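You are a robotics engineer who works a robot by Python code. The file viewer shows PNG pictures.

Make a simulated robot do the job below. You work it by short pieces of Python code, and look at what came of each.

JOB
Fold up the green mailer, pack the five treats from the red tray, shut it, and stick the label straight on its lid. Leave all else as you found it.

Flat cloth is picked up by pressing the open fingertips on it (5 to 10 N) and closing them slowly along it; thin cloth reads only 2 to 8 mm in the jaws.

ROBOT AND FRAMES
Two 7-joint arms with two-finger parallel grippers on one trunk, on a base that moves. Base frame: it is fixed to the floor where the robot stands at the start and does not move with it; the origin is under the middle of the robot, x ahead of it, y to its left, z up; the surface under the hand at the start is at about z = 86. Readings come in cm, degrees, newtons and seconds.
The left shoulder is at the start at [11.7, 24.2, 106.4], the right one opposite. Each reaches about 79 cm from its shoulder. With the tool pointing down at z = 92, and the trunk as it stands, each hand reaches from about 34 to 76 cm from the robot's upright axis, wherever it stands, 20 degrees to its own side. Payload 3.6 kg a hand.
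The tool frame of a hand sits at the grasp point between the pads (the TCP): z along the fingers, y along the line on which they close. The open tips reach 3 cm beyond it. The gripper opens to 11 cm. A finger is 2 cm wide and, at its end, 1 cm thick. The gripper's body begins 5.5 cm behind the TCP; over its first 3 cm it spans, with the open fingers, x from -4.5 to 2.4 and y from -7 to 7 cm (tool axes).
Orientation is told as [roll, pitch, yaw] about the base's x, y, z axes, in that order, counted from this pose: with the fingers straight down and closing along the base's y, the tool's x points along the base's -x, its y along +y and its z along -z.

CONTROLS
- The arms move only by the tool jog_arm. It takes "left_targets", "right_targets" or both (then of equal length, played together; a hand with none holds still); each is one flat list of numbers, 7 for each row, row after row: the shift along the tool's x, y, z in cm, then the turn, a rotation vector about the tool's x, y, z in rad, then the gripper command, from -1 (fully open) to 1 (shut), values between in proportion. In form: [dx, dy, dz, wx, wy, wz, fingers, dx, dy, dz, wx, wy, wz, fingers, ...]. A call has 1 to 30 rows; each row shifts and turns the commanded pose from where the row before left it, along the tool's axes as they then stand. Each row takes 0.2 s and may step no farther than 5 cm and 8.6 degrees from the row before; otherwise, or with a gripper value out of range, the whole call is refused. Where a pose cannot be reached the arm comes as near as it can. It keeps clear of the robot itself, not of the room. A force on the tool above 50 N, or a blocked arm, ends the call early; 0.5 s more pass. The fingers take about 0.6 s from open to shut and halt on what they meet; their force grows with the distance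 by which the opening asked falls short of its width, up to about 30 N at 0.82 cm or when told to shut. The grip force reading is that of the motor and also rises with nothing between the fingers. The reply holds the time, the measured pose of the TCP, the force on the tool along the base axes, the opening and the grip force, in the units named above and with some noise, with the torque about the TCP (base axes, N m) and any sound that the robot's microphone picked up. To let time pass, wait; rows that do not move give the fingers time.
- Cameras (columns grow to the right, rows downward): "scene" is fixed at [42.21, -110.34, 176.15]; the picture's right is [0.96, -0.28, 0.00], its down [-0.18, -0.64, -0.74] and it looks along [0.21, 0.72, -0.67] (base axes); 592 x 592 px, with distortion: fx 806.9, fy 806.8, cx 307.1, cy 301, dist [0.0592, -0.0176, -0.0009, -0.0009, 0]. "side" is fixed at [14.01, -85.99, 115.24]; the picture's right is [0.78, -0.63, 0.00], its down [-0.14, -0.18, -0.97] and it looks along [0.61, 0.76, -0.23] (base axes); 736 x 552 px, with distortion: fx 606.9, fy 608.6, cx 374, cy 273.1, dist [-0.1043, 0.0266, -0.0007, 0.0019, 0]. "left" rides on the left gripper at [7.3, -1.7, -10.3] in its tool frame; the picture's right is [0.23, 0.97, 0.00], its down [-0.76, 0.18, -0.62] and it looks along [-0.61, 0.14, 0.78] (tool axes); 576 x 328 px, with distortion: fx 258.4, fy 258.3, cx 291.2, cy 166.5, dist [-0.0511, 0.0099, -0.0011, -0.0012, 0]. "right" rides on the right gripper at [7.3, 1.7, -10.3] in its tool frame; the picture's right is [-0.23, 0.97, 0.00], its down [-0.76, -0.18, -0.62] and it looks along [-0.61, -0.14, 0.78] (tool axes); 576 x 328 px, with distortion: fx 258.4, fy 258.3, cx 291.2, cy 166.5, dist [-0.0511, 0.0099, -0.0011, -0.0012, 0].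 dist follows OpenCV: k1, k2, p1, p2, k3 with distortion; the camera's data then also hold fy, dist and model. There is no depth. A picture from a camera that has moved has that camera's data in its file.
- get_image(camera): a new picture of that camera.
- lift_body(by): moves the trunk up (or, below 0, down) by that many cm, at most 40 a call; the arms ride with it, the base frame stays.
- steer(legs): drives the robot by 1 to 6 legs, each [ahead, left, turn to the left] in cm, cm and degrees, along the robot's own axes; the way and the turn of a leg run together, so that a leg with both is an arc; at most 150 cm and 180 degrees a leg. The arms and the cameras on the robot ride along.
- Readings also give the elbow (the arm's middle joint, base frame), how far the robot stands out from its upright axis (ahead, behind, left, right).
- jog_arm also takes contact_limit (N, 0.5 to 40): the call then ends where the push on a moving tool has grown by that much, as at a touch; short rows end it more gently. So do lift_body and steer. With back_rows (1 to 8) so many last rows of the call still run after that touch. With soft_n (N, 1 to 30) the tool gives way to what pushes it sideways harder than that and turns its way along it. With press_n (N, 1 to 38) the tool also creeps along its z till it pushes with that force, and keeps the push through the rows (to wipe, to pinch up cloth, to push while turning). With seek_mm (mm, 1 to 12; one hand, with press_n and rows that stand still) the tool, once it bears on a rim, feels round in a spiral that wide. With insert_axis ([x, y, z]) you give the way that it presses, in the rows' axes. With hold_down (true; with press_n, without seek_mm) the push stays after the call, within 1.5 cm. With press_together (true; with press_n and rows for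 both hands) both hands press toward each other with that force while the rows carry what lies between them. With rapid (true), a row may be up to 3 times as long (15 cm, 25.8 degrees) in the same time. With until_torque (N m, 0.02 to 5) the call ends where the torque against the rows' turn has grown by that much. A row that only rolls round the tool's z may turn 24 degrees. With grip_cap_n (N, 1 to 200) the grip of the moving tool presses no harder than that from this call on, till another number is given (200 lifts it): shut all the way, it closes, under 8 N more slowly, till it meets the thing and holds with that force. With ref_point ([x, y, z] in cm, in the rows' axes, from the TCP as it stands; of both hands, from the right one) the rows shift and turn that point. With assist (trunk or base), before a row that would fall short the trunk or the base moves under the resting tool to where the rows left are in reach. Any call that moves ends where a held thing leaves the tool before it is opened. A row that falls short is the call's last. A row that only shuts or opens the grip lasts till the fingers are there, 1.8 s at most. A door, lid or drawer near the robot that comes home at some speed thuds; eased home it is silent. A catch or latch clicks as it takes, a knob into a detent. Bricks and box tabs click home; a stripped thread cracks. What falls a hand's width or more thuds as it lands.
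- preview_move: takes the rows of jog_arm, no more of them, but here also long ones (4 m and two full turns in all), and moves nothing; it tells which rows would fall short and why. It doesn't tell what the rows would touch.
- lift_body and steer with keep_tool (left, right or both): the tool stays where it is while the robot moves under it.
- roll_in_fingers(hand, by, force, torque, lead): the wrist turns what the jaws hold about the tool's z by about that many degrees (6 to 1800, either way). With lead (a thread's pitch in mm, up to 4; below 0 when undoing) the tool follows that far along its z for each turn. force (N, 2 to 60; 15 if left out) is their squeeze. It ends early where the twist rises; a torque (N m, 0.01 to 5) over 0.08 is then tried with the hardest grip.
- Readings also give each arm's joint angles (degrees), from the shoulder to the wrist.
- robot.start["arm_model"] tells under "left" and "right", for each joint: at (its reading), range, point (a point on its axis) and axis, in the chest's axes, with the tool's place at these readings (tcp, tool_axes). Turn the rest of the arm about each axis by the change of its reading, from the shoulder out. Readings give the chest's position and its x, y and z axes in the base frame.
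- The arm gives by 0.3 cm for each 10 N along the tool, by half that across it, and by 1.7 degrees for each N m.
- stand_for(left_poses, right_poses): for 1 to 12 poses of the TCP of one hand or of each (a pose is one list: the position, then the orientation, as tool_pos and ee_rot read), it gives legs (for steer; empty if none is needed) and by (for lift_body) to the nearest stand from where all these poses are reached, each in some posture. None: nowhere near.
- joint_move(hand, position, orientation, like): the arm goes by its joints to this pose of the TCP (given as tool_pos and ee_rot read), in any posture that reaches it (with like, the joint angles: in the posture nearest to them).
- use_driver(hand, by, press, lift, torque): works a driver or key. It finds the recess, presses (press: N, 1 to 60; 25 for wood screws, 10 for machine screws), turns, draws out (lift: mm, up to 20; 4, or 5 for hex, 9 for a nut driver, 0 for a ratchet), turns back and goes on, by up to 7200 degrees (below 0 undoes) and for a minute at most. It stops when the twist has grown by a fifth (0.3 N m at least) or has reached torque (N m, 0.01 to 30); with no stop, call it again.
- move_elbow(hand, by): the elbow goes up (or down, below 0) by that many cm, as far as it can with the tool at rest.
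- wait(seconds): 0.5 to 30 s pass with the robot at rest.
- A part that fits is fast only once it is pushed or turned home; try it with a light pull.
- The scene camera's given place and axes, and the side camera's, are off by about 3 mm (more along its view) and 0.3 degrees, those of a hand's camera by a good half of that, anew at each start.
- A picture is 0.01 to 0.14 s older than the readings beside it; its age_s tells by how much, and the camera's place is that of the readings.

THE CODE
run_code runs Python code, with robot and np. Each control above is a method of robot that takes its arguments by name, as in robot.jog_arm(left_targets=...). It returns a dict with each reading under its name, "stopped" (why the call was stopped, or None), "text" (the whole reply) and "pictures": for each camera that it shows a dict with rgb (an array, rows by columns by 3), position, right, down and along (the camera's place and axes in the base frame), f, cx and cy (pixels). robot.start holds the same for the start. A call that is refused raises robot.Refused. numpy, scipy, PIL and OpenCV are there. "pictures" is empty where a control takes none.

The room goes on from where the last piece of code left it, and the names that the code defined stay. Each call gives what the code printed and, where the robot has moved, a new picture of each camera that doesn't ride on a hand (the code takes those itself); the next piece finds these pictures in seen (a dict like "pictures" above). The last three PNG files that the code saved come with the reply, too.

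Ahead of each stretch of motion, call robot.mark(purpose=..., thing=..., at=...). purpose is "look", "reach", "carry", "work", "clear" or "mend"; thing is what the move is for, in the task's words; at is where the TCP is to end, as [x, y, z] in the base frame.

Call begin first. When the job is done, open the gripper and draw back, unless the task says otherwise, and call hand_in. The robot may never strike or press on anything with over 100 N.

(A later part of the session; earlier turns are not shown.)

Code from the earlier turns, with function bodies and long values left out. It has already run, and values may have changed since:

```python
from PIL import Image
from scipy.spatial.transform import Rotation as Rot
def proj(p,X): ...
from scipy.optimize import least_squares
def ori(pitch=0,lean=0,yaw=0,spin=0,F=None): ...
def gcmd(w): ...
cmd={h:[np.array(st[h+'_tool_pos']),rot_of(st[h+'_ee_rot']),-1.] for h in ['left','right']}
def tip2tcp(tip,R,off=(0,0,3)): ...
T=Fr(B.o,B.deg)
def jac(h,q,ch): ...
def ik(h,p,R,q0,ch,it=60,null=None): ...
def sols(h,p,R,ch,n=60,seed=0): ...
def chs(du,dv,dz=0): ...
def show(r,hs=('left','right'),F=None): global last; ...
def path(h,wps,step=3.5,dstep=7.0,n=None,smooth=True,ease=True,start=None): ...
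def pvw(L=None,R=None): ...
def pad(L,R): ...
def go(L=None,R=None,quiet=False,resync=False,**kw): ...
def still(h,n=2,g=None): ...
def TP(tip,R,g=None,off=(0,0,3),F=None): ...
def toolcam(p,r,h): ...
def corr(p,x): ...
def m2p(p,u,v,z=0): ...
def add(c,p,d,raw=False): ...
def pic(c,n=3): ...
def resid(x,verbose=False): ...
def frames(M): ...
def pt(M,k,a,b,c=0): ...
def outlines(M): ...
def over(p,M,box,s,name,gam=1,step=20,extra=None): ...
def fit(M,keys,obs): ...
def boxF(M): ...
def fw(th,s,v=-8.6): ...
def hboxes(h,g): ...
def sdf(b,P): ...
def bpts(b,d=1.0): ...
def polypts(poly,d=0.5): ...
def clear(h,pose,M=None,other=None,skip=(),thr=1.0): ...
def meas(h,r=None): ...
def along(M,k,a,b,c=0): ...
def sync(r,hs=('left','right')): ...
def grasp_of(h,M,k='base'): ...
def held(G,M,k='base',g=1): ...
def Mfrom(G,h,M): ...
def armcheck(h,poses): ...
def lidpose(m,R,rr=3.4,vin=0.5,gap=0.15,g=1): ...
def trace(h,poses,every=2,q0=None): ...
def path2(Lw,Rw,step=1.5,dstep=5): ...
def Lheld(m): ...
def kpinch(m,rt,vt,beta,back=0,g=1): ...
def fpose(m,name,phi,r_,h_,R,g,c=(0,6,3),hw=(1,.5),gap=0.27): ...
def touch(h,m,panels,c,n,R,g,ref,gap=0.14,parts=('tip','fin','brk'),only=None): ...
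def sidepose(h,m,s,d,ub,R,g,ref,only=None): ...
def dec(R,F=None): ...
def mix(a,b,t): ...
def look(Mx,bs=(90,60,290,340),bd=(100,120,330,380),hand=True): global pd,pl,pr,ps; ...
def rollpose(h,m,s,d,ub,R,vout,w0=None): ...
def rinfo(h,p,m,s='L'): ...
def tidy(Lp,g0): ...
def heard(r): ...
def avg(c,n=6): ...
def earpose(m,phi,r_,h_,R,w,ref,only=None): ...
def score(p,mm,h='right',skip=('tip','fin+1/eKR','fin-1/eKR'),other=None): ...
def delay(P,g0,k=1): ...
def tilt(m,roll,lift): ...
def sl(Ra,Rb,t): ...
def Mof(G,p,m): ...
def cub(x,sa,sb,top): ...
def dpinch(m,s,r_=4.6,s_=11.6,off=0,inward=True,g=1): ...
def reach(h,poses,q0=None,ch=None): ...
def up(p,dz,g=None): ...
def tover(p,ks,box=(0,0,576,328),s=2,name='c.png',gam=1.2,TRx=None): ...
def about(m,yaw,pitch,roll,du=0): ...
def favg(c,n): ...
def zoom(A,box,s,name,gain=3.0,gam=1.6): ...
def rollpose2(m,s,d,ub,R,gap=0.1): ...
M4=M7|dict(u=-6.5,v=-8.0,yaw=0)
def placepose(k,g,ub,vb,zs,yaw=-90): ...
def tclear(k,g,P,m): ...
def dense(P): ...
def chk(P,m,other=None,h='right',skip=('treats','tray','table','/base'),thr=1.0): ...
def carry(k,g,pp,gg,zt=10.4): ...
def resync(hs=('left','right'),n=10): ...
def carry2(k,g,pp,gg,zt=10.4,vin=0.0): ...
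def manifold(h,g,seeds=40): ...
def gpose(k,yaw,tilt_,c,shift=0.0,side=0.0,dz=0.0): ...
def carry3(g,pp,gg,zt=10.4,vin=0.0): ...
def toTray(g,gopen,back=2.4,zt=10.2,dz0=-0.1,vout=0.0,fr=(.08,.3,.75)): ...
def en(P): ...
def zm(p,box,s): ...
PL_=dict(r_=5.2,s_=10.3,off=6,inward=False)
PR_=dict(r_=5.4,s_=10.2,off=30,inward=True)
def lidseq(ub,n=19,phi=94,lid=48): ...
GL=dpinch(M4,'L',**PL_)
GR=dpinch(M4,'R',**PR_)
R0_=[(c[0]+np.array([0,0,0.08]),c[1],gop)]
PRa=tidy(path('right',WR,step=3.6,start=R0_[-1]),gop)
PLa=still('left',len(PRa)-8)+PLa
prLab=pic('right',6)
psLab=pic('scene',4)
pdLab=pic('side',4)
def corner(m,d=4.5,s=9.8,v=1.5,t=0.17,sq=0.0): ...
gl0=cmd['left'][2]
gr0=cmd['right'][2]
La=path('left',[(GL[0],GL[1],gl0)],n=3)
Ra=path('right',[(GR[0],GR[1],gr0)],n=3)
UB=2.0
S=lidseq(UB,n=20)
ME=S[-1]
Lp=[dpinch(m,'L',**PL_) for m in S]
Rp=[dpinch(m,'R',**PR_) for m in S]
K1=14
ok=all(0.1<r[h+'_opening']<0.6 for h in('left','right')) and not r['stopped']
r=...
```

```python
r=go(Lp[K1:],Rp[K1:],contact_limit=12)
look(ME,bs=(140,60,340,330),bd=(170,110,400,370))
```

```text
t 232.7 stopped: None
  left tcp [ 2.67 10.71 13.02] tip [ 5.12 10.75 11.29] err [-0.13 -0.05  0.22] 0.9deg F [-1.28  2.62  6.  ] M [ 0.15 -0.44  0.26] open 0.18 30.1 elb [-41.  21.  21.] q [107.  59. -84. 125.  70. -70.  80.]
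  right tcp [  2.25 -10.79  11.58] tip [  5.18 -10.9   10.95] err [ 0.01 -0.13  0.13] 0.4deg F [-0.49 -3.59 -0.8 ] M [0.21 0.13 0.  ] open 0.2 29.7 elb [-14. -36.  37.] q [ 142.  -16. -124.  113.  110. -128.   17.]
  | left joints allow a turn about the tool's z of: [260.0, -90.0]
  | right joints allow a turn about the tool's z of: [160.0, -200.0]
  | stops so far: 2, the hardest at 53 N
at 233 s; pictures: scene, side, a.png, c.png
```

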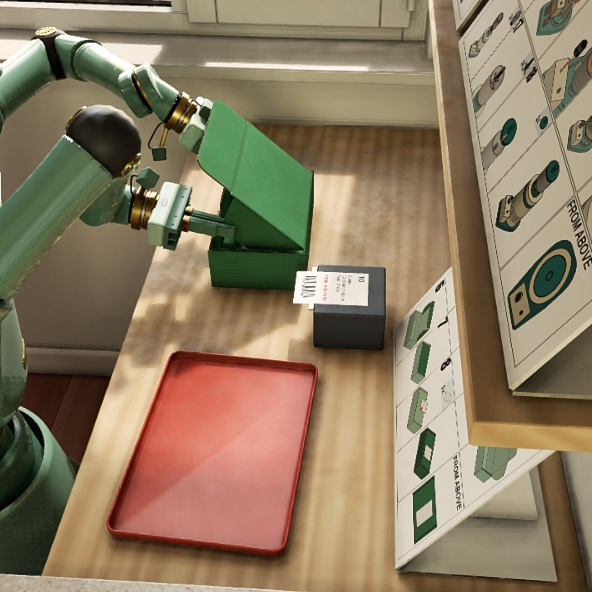

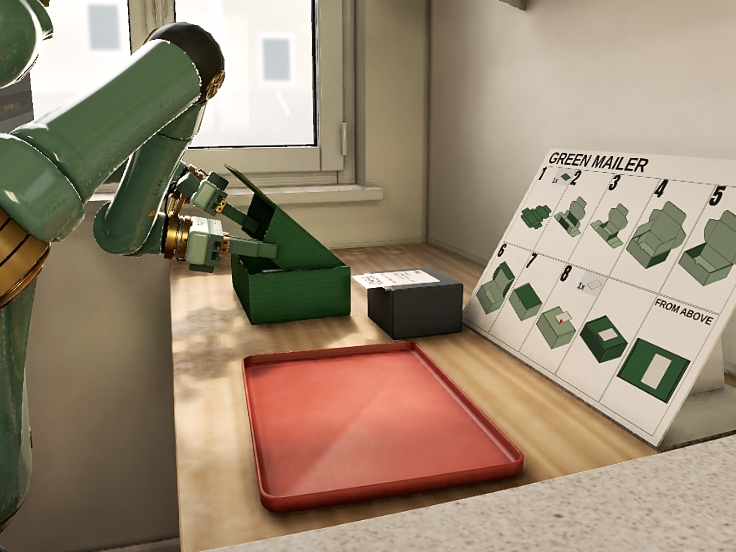

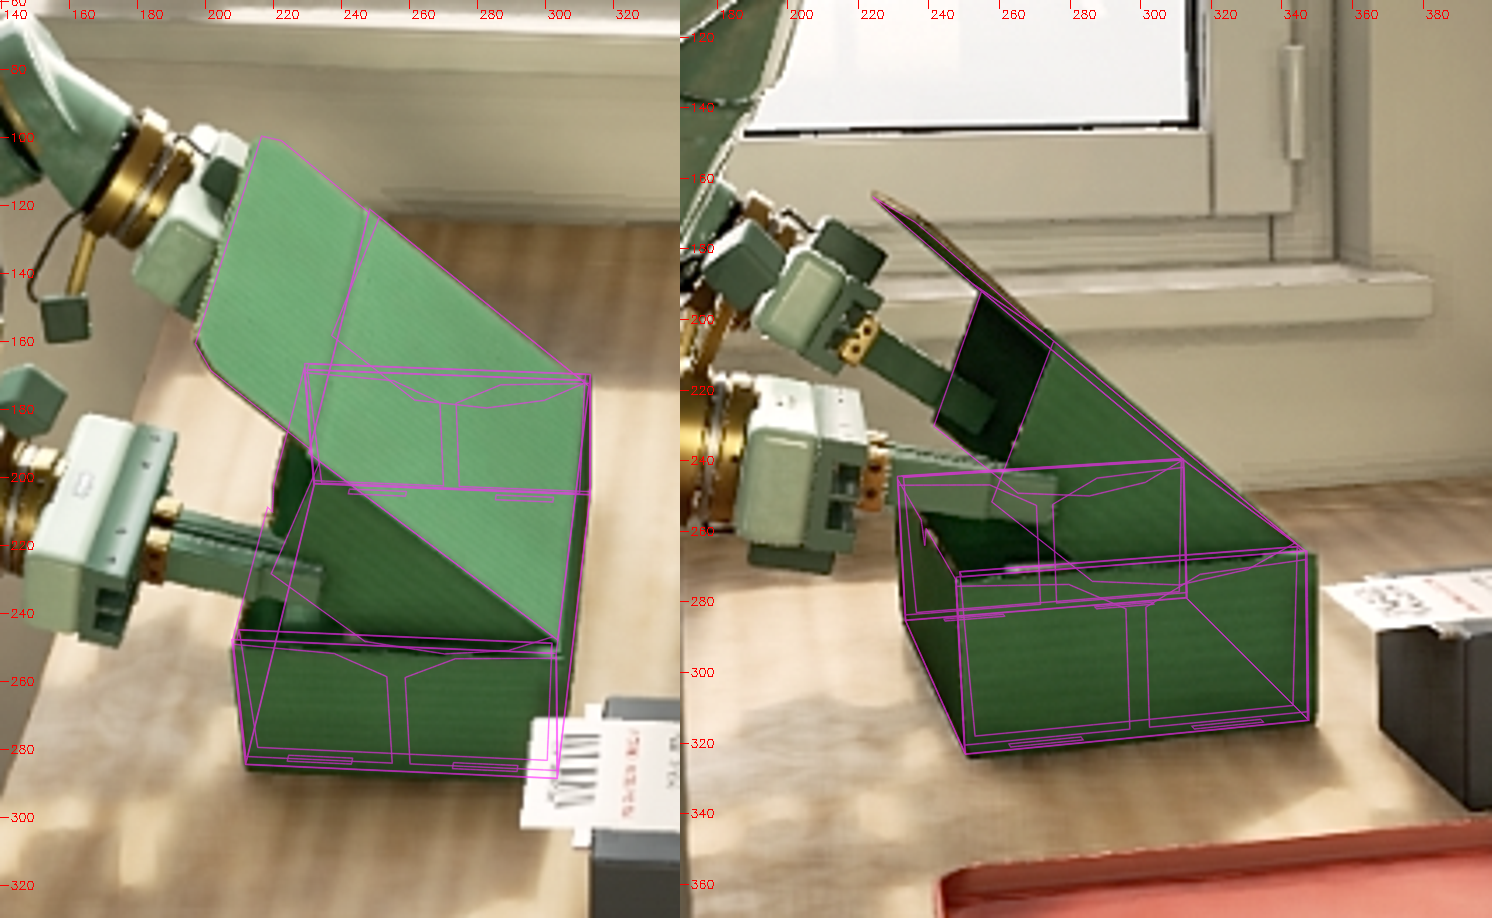

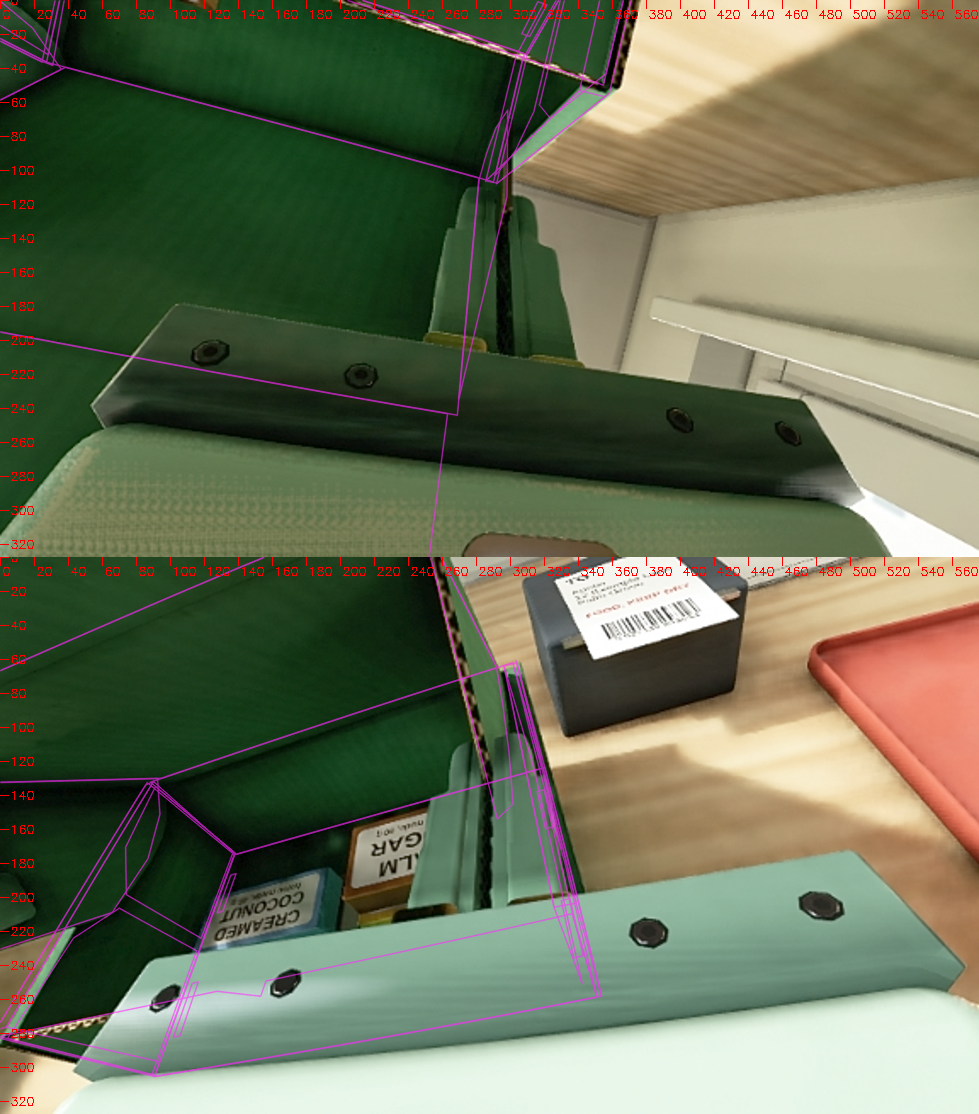

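```python
M5=ME|dict(z=0,u=2.05,dL=89,dR=93); B5=boxF(M5); B=B5
def tuckpose(m,R,w,d=4.5,v=1.5,gap=0.0):
    o,Q=frames(m)['tuck']; c=o+Q@np.array([d,v,-(0.17+0.5+gap)])
    return (c-R@np.array([0,-(w/2+0.5),2.55]),R,gcmd(w))
TK=80; cE=corner(M5|dict(tuck=TK)); wE=5.5*(1-cE[2]); Rv=ori(0,0,0,-90)
print(wE,dec(cE[1]),B.l(cE[0])-B.l(tuckpose(M5|dict(tuck=TK),cE[1],wE)[0]))
c=tuple(cmd['left']); g18=gcmd(1.8); L0=[(c[0]+np.array([0,0,0.2]),c[1],g18)]
s0=tuckpose(M5|dict(tuck=-1),Rv,wE,gap=0.5); print(B.l(s0[0]+3*s0[1][:,2]))
W=[(c[0]-4.3*c[1][:,2]+B.R@np.array([0,0.4,0.2]),c[1],g18),TP([-8.8,14.6,16.5],sl(c[1],Rv,.2),g18),TP([-8.0,15.0,22.5],sl(c[1],Rv,.5),gcmd(3)),TP([-5,9,25.0],sl(c[1],Rv,.82),gcmd(wE)),up(s0,1.2),s0]
A1=tidy(path('left',W,step=3.2,dstep=7.5,start=L0[-1]),g18); A1=[(p[0],p[1],p[2] if i<len(A1)-6 else gcmd(wE)) for i,p in enumerate(A1)]
taus=np.linspace(-1,TK,10)[1:]; F1=[]
for i,t_ in enumerate(taus):
    f=(i+1)/len(taus); p=tuckpose(M5|dict(tuck=t_),sl(Rv,cE[1],f**2),wE)
    F1.append((p[0]+(cE[0]-tuckpose(M5|dict(tuck=TK),cE[1],wE)[0])*f**3,p[1],p[2]))
print(len(A1),pvw(L0+A1),pvw(A1[-10:]+F1))
print(chk(L0+A1,M5,meas('right'),h='left',skip=('treats','tray','/dL'),thr=1.2),chk(A1[2:],M5,meas('right'),h='left',skip=('treats','tray'),thr=1.2))
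for t_,p in zip(taus,F1): print(round(t_),B.l(p[0]+3*p[1][:,2]),clear('left',p,M5|dict(tuck=t_),meas('right'),skip=('treats','tray'),thr=0.8))
print(armcheck('left',A1+F1)); print([round(5.5*(1-p[2]),2) for p in A1])
```

```text
7.946010175039836 ('x', array([-0.,  1.,  0.]), 'y', array([ 0.99, -0.  , -0.12]), 'z', array([-0.12, -0.  , -0.99])) [-0.13  0.    0.11]
[-1.58  1.5  21.75]
19 every row is in reach every row is in reach
{'house/tuck': 0.9, 'tip-1/tuck': 0.4} {'tip-1/tuck': 0.4}
8 [-2.44  1.5  20.89] {'tip-1/tuck': 0.0}
17 [-2.88  1.5  20.3 ] {'tip-1/tuck': 0.1}
26 [-3.24  1.5  19.65] {'tip-1/tuck': 0.1}
35 [-3.49  1.5  18.94] {'tip-1/tuck': 0.1}
44 [-3.65  1.5  18.19] {'tip-1/tuck': 0.1}
53 [-3.7   1.5  17.42] {'tip-1/tuck': 0.1}
62 [-3.65  1.5  16.64] {'tip-1/tuck': 0.1}
71 [-3.5   1.5  15.88] {'tip+1/lid': 0.5, 'tip-1/tuck': 0.1}
80 [-3.26  1.5  15.16] {'tip+1/lid': 0.2, 'tip-1/tuck': 0.1}
left elbow [-47.   3.  22.]..[-24.  22.  35.] clear (6.0, 'sill') ikerr 0.000 q [ 125.   14.  -92.   64.  161. -136.   -7.]
[1.8, 1.8, 1.8, 1.8, 1.8, 1.8, 2.3, 2.3, 2.81, 3.26, 4.25, 5.25, 6.24, 7.95, 7.95, 7.95, 7.95, 7.95, 7.95]
at 233 s; pictures: scene, side
```

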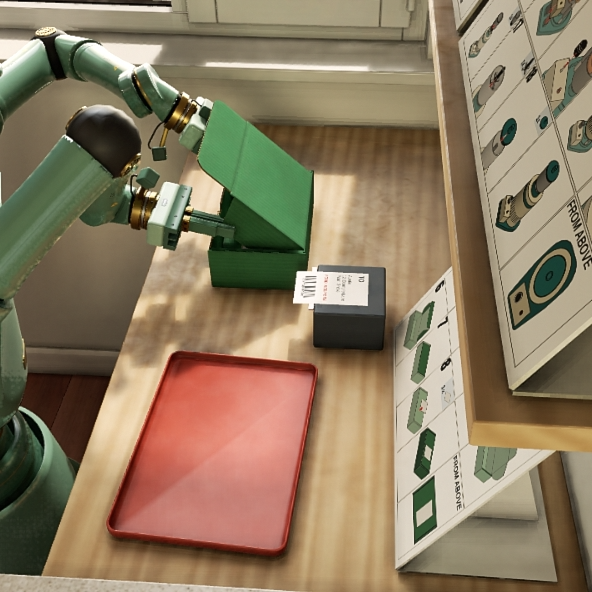

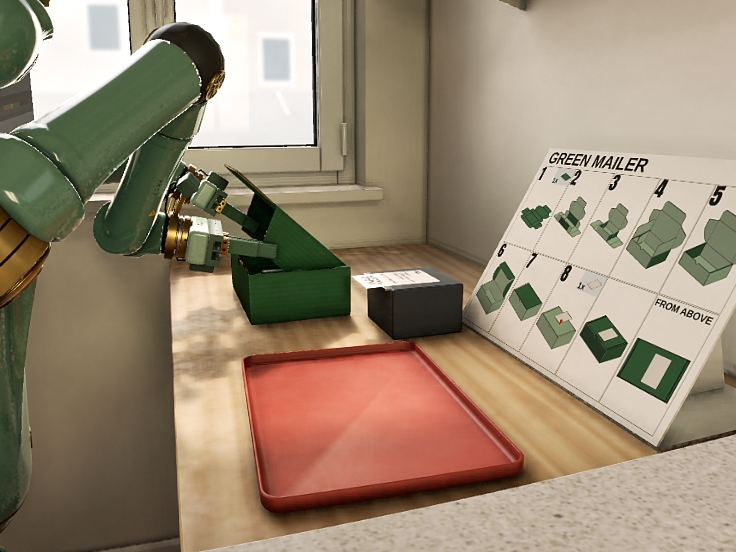

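```python
ws=[1.8]*9+[3.0,4.3,5.6,6.9]+[wE]*6
A1=[(p[0],p[1],gcmd(w_)) for p,w_ in zip(A1,ws)]
print(chk(A1[2:],M5,meas('right'),h='left',skip=('treats','tray'),thr=1.2))
robot.mark(purpose='clear',thing='green mailer (left dust flap)',at=[float(x) for x in A1[2][0]])
r=go(L0,None)
robot.mark(purpose='reach',thing='green mailer (tuck flap)',at=[float(x) for x in s0[0]])
r=go(A1,None); show(r,('right',))
look(M5,bs=(140,60,340,330),bd=(170,110,400,370))
```

```text
{'tip-1/tuck': 0.4}
t 233.4 stopped: None
  left tcp [-5.8  10.63 12.72] tip [-3.37 10.64 10.95] err [-0.05 -0.14 -0.28] 0.4deg F [-0.02  0.63  0.6 ] M [0.   0.   0.01] open 1.81 1.2 elb [-41.  21.  21.] q [107.  59. -85. 125.  71. -70.  79.]
  | left joints allow a turn about the tool's z of: [260.0, -90.0]
  | stops so far: 2, the hardest at 53 N
t 237.5 stopped: None
  left tcp [-1.46  1.38 24.66] tip [-1.46  1.38 21.66] err [ 0.12 -0.12 -0.09] 0.2deg F [0.86 0.85 0.8 ] M [-0.03 -0.03 -0.02] open 7.91 0.1 elb [-25.   4.  34.] q [ 130.   12.  -88.   57.  161. -140.   -8.]
  | left joints allow a turn about the tool's z of: [180.0, -190.0]
  | stops so far: 2, the hardest at 53 N
t 237.5 stopped: None
  right tcp [ -6.34 -10.58  11.59] tip [ -3.4  -10.68  10.97] err [-0.02  0.09  0.14] 0.2deg F [-0.11 -0.57  1.4 ] M [ 0.08 -0.01  0.14] open 0.2 29.9 elb [-14. -36.  37.] q [ 142.  -16. -124.  113.  110. -128.   17.]
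  | left joints allow a turn about the tool's z of: [180.0, -190.0]
  | stops so far: 2, the hardest at 53 N
at 238 s; pictures: scene, side, a.png, c.png
```

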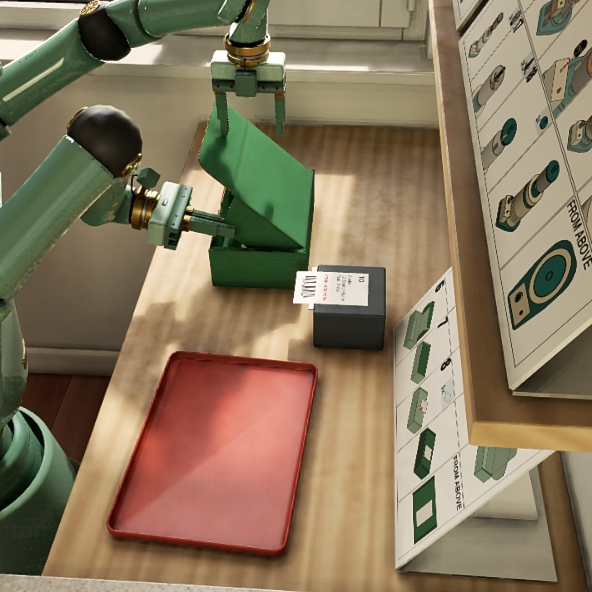

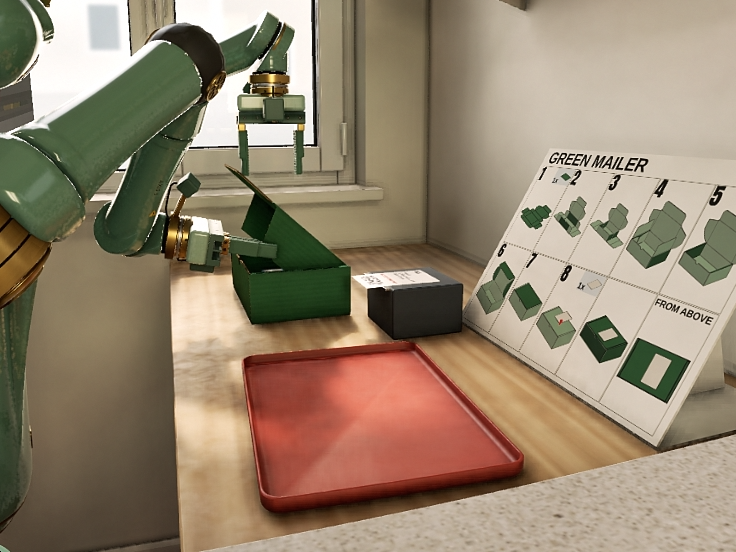

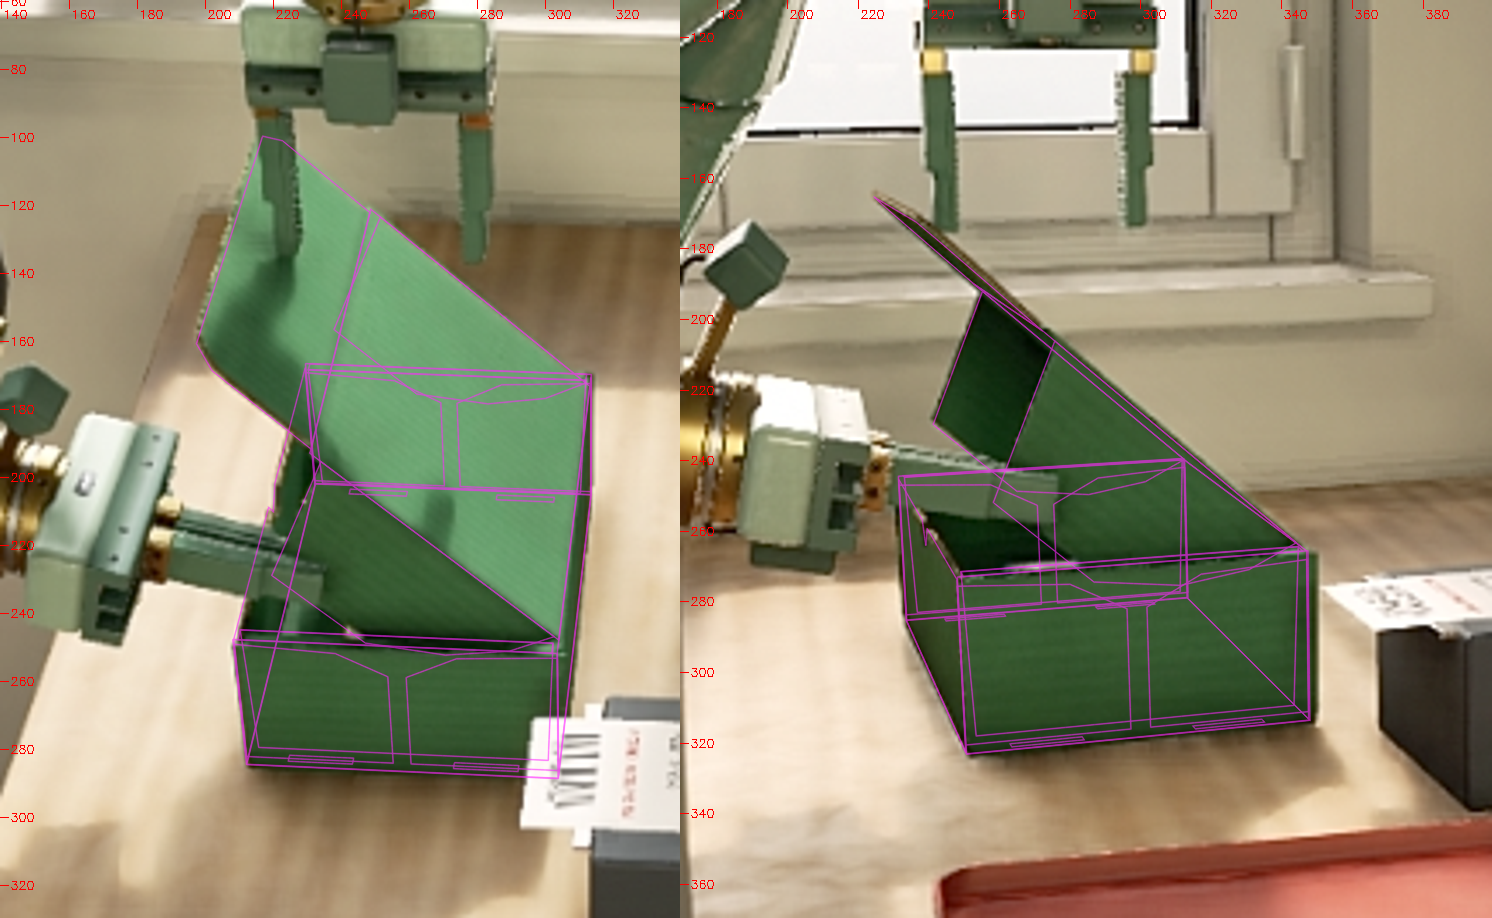

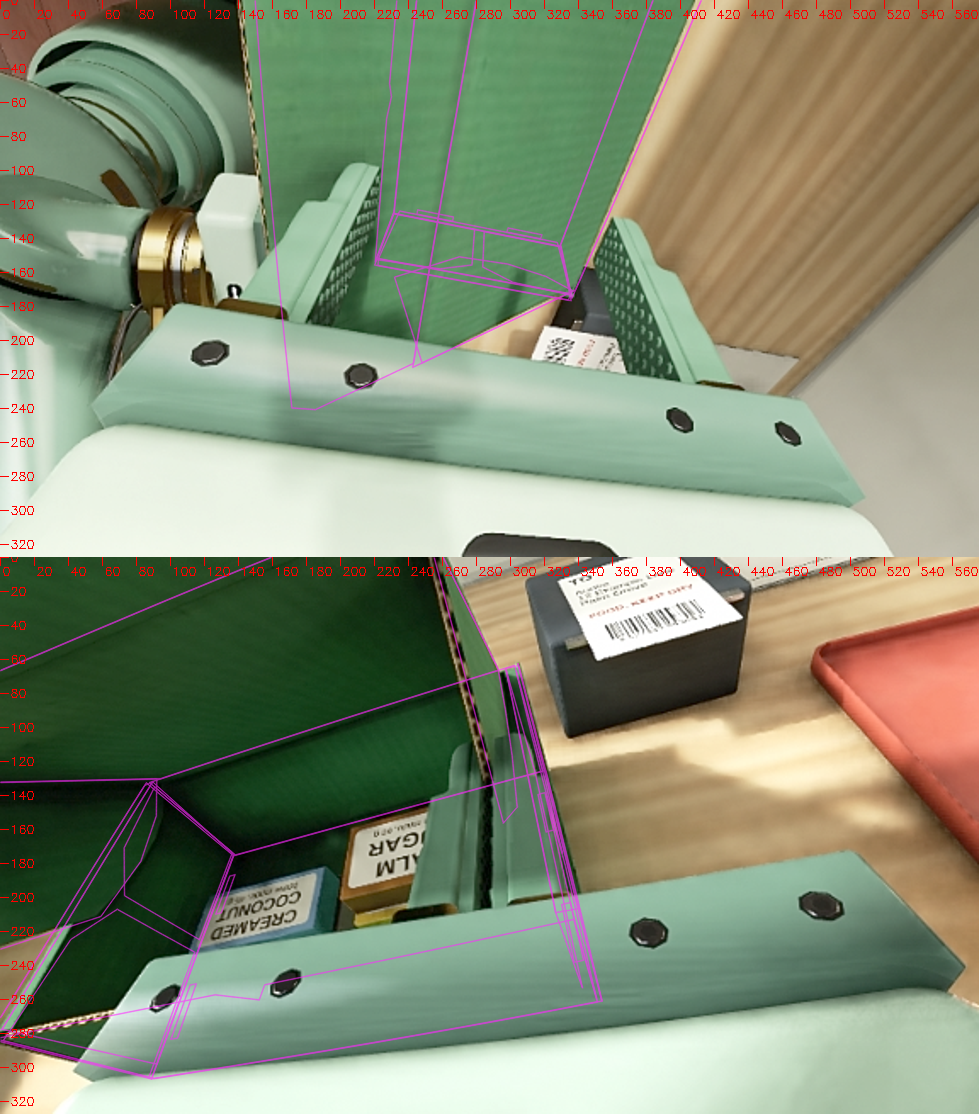

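```python
prLab2=pic('right',6)
robot.mark(purpose='work',thing='green mailer (tuck flap)',at=[float(x) for x in F1[-1][0]])
r=go(F1,None); show(r,('right',))
look(M5|dict(tuck=TK),bs=(140,60,340,330),bd=(170,110,400,370))
```

```text
t 239.8 stopped: None
  left tcp [-2.82  1.39 18.22] tip [-3.19  1.38 15.24] err [ 0.08 -0.11  0.08] 0.2deg F [-0.95 -0.03  6.6 ] M [ 0.04  0.31 -0.02] open 7.94 0.4 elb [-24.   6.  31.] q [ 125.   14.  -91.   64.  161. -137.   -6.]
  | left joints allow a turn about the tool's z of: [180.0, -190.0]
  | stops so far: 2, the hardest at 53 N
t 239.8 stopped: None
  right tcp [ -6.29 -10.59  11.38] tip [ -3.36 -10.67  10.75] err [ 0.02  0.08 -0.07] 0.5deg F [-0.93  0.51 -6.  ] M [0.06 0.01 0.24] open 0.2 30.1 elb [-14. -36.  37.] q [ 142.  -16. -124.  113.  109. -128.   17.]
  | left joints allow a turn about the tool's z of: [180.0, -190.0]
  | stops so far: 2, the hardest at 53 N
at 240 s; pictures: scene, side, a.png, c.png
```

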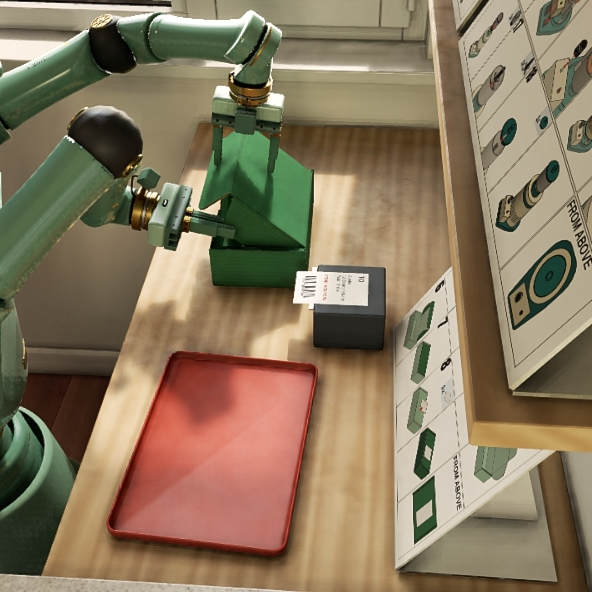

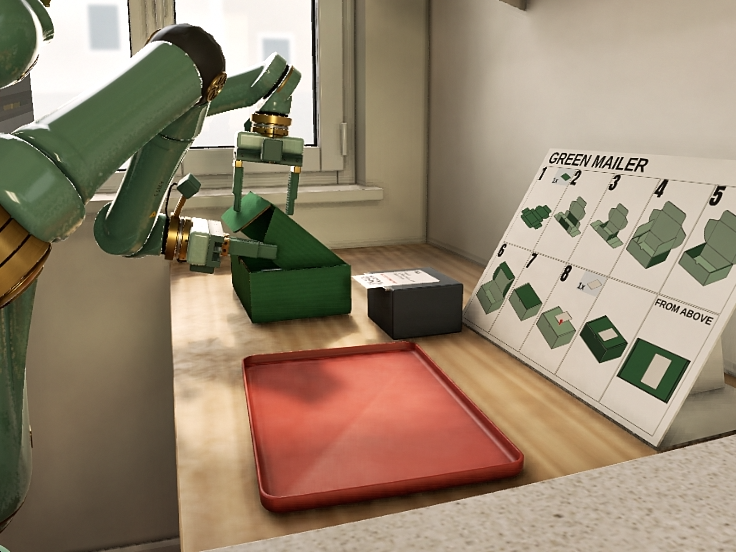

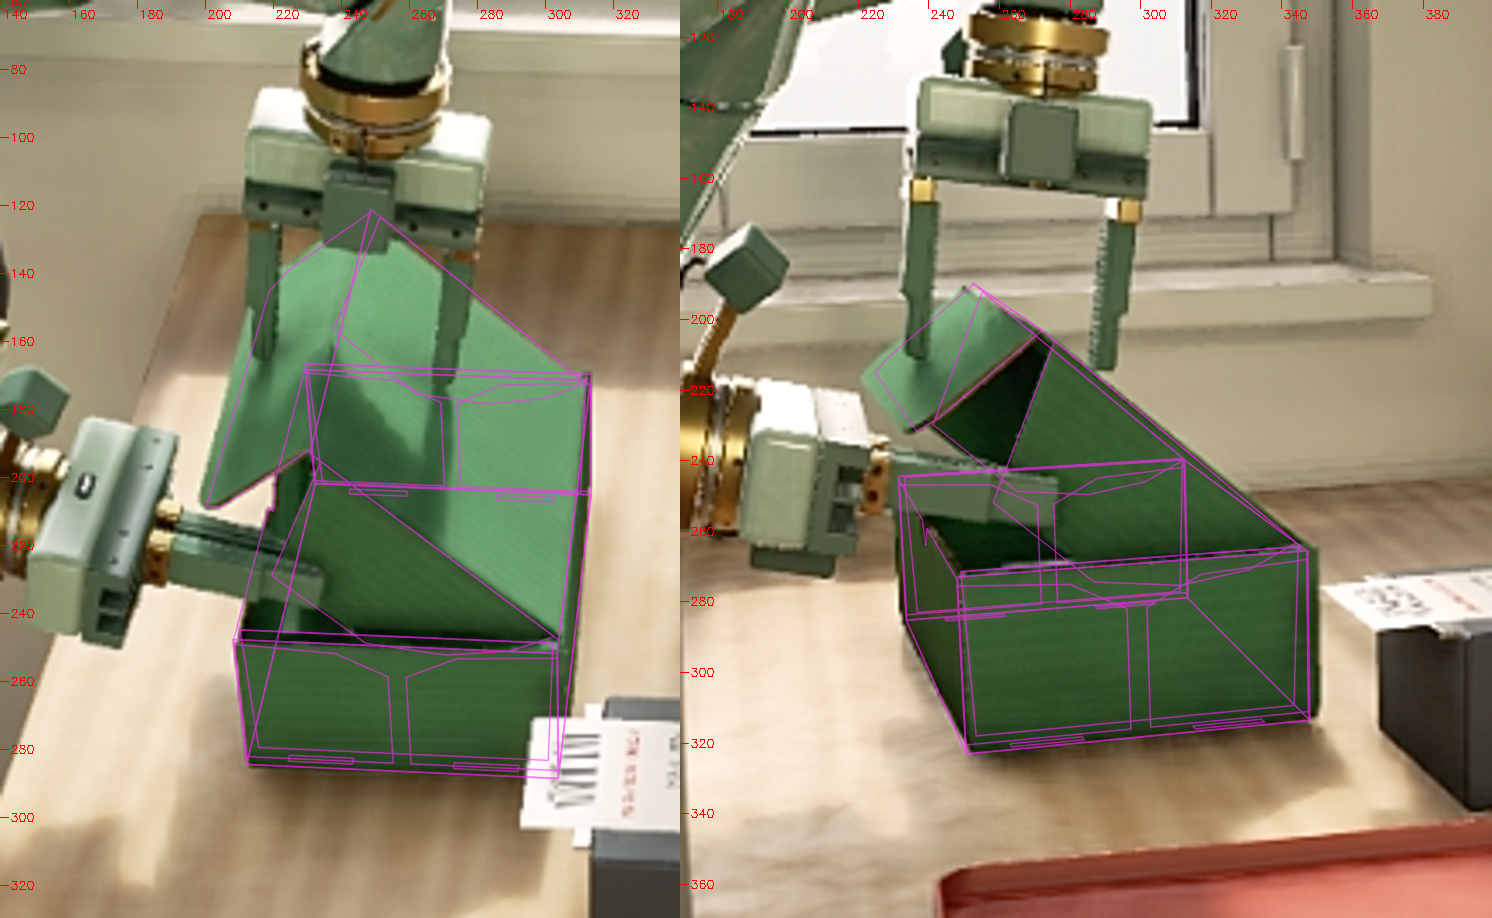

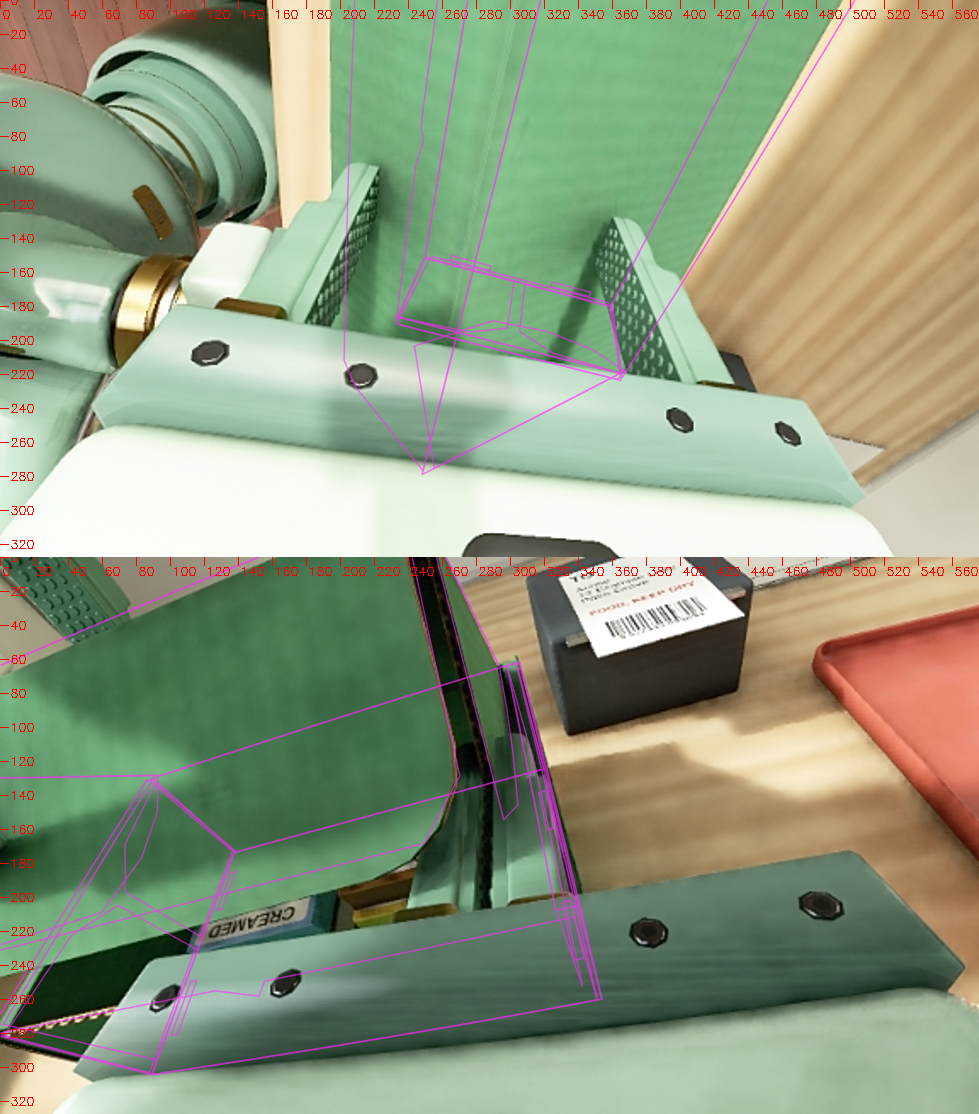

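```python
A=over(prLab,None,(360,25,530,180),5.5,None,1.0,10); Bm=over(prLab2,None,(300,0,455,115),6,None,1.3,10)
Image.fromarray(A).save('a.png'); Image.fromarray(Bm).save('b.png')
C1=over(psLab,None,(280,255,395,355),7,None,1.2,10); C2=over(pdLab,None,(345,255,470,345),7,None,1.2,10)
Hh=max(C1.shape[0],C2.shape[0]); im=np.zeros((Hh,C1.shape[1]+C2.shape[1],3),np.uint8); im[:C1.shape[0],:C1.shape[1]]=C1; im[:C2.shape[0],C1.shape[1]:]=C2; Image.fromarray(im).save('c.png')
```

```text
at 240 s; pictures: a.png, b.png, c.png
```

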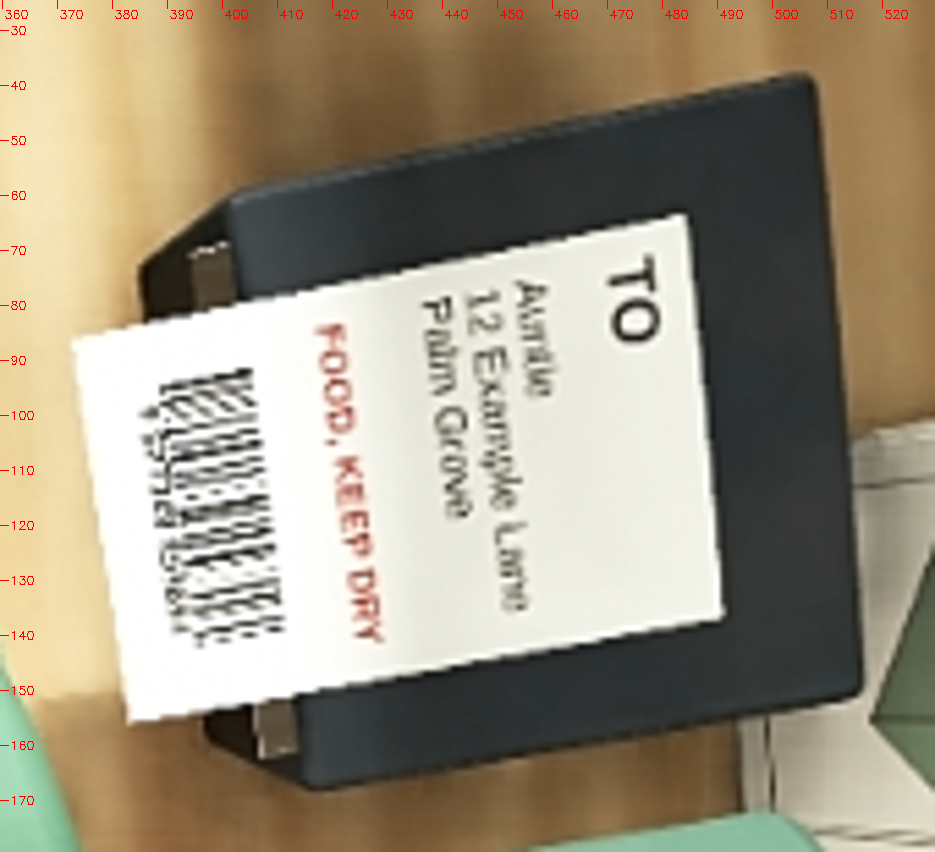

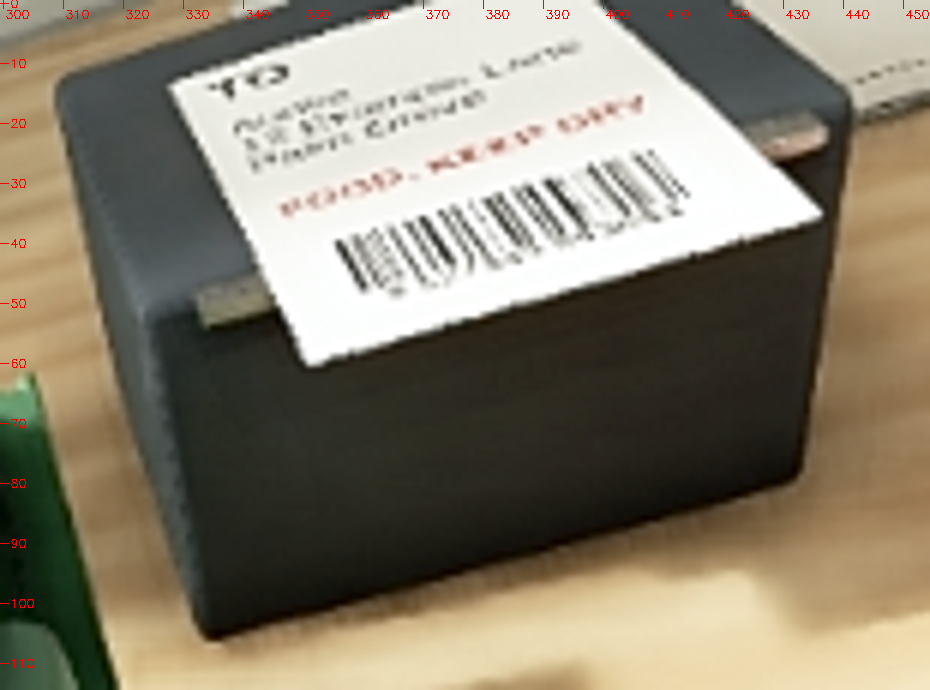

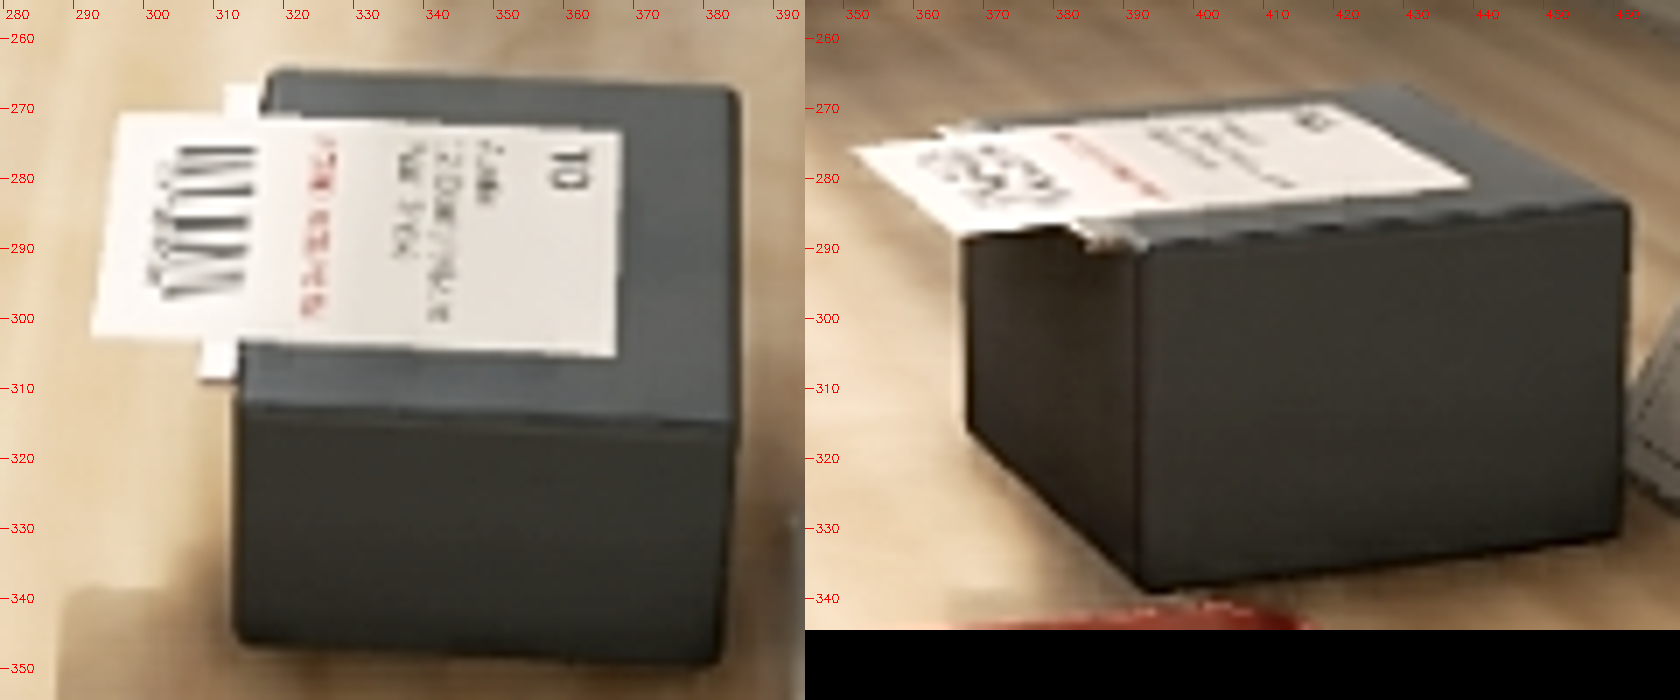

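```python
def tri2(obs):
    x0=T.w([12,-27,7.4]); s=least_squares(lambda x:np.concatenate([w*(proj(p,x)-np.array(uv)) for p,uv,w in obs]),x0)
    return T.l(s.x).round(2),np.round(s.fun,1)
def px(box,s,x,y): return (box[0]+x/s-.5,box[1]+y/s-.5)
a_=lambda x,y:(prLab,px((360,25),5.5,x,y),1); b_=lambda x,y:(prLab2,px((300,0),6,x,y),1); s_=lambda x,y:(psLab,px((280,255),7,x,y),1); d_=lambda x,y:(pdLab,px((345,255),7,x-805,y),1)
OB={'nearL':[a_(71,339),b_(308,367),s_(118,112),d_(847,150)],'nearR':[a_(128,723),b_(826,213),s_(90,336),d_(958,236)],
'farL':[a_(686,213),b_(168,82),s_(622,133),d_(1330,103)],'farR':[a_(726,618),s_(616,356),d_(1472,184)],
'barL':[a_(190,250),b_(205,322),s_(226,86)],'barR':[a_(262,759),b_(828,133),s_(199,378),d_(1088,243)]}
LC={}
for k,o in OB.items():
    LC[k],res=tri2(o); print(k,LC[k],res, '| hand only',tri2(o[:2])[0] if k not in('farR',) else '')
print(np.linalg.norm(LC['nearL']-LC['nearR']),np.linalg.norm(LC['nearL']-LC['farL']),np.linalg.norm(LC['nearR']-LC['farR']))
```

```text
nearL [  9.13 -24.39   7.39] [-0.1 -0.9  0.4 -0.5  0.1  0.6 -0.4  0.3] | hand only [  9.16 -24.4    7.31]
nearR [  9.15 -32.03   7.42] [ 0.4 -0.6  0.3 -0.1  0.1  0.4 -0.6  0.1] | hand only [  9.12 -32.02   7.41]
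farL [ 20.55 -24.43   7.54] [ 0.3 -0.7  0.6 -0.3 -0.4  0.2 -0.2  0.6] | hand only [ 20.54 -24.43   7.51]
farR [ 20.55 -32.09   7.59] [ 0.3 -0.2 -0.4  0.4 -0.1 -0.1] | hand only 
barL [ 11.56 -23.23   7.28] [-0.6 -0.4 -0.1 -0.6  0.3  1. ] | hand only [ 11.65 -23.25   7.17]
barR [ 11.6  -33.19   7.33] [-0.2 -0.9  0.3 -0.6 -0.   0.7 -0.   0.3] | hand only [ 11.67 -33.25   7.23]
7.640085078060323 11.421055117632521 11.4014253494903
at 240 s; pictures: none, as the robot has not moved
```

```python
c=tuple(cmd['right']); g16=gcmd(1.6)
R0_=[(c[0],c[1],g16)]
Ry=lambda a:Rot.from_euler('z',a,degrees=True).as_matrix()
tip0=c[0]+3*c[1][:,2]
def tipR(t,R,g): return (t-3*R[:,2],R,g)
W=[tipR(tip0-3.3*c[1][:,2]+B.R@np.array([0,-0.3,-0.3]),Ry(5)@c[1],g16),tipR(tip0-3.9*c[1][:,2]+B.R@np.array([0,-4.8,-0.2]),Ry(12)@c[1],g16)]
RO=path('right',W,n=5,start=R0_[-1])
cS=corner(M5|dict(tuck=85.5,lid=48.5))
LO=[cS]*6
print(5.5*(1-cS[2]),B.l(cS[0])-B.l(cmd['left'][0]),pvw(LO,R0_+RO))
for p in RO: print(B.l(p[0]+3*p[1][:,2]),clear('right',p,M5|dict(tuck=85.5,lid=48.5,dR=89),cS,skip=('treats','tray'),thr=0.8))
print(armcheck('right',RO))
```

```text
7.64403449921826 [-0.07  0.   -0.25] right hand would fall short: row 5, 6 (row 5: the arm would meet the robot's body; short by 0.4 cm and 1.0 degrees; the last pose is in reach with the trunk moved by -5.0 cm; with assist the robot looks for a place from which the rows are in reach)
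[ -4.75 -10.66  10.98] {'tip+1/dR': 0.0, 'fin-1/tuck': 0.5}
[ -6.54 -10.94  11.2 ] {'tip+1/dR': 0.7, 'tip-1/tuck': 0.7, 'fin-1/tuck': 0.6}
[ -7.41 -11.94  11.34] {}
[ -7.46 -14.18  11.42] {}
[ -7.2  -15.44  11.44] {}
right elbow [-16. -39.  37.]..[-14. -35.  40.] clear (11.0, 'table') ikerr 0.000 q [ 148.  -11. -124.  135.  104. -128.   26.]
at 240 s; pictures: scene, side
```

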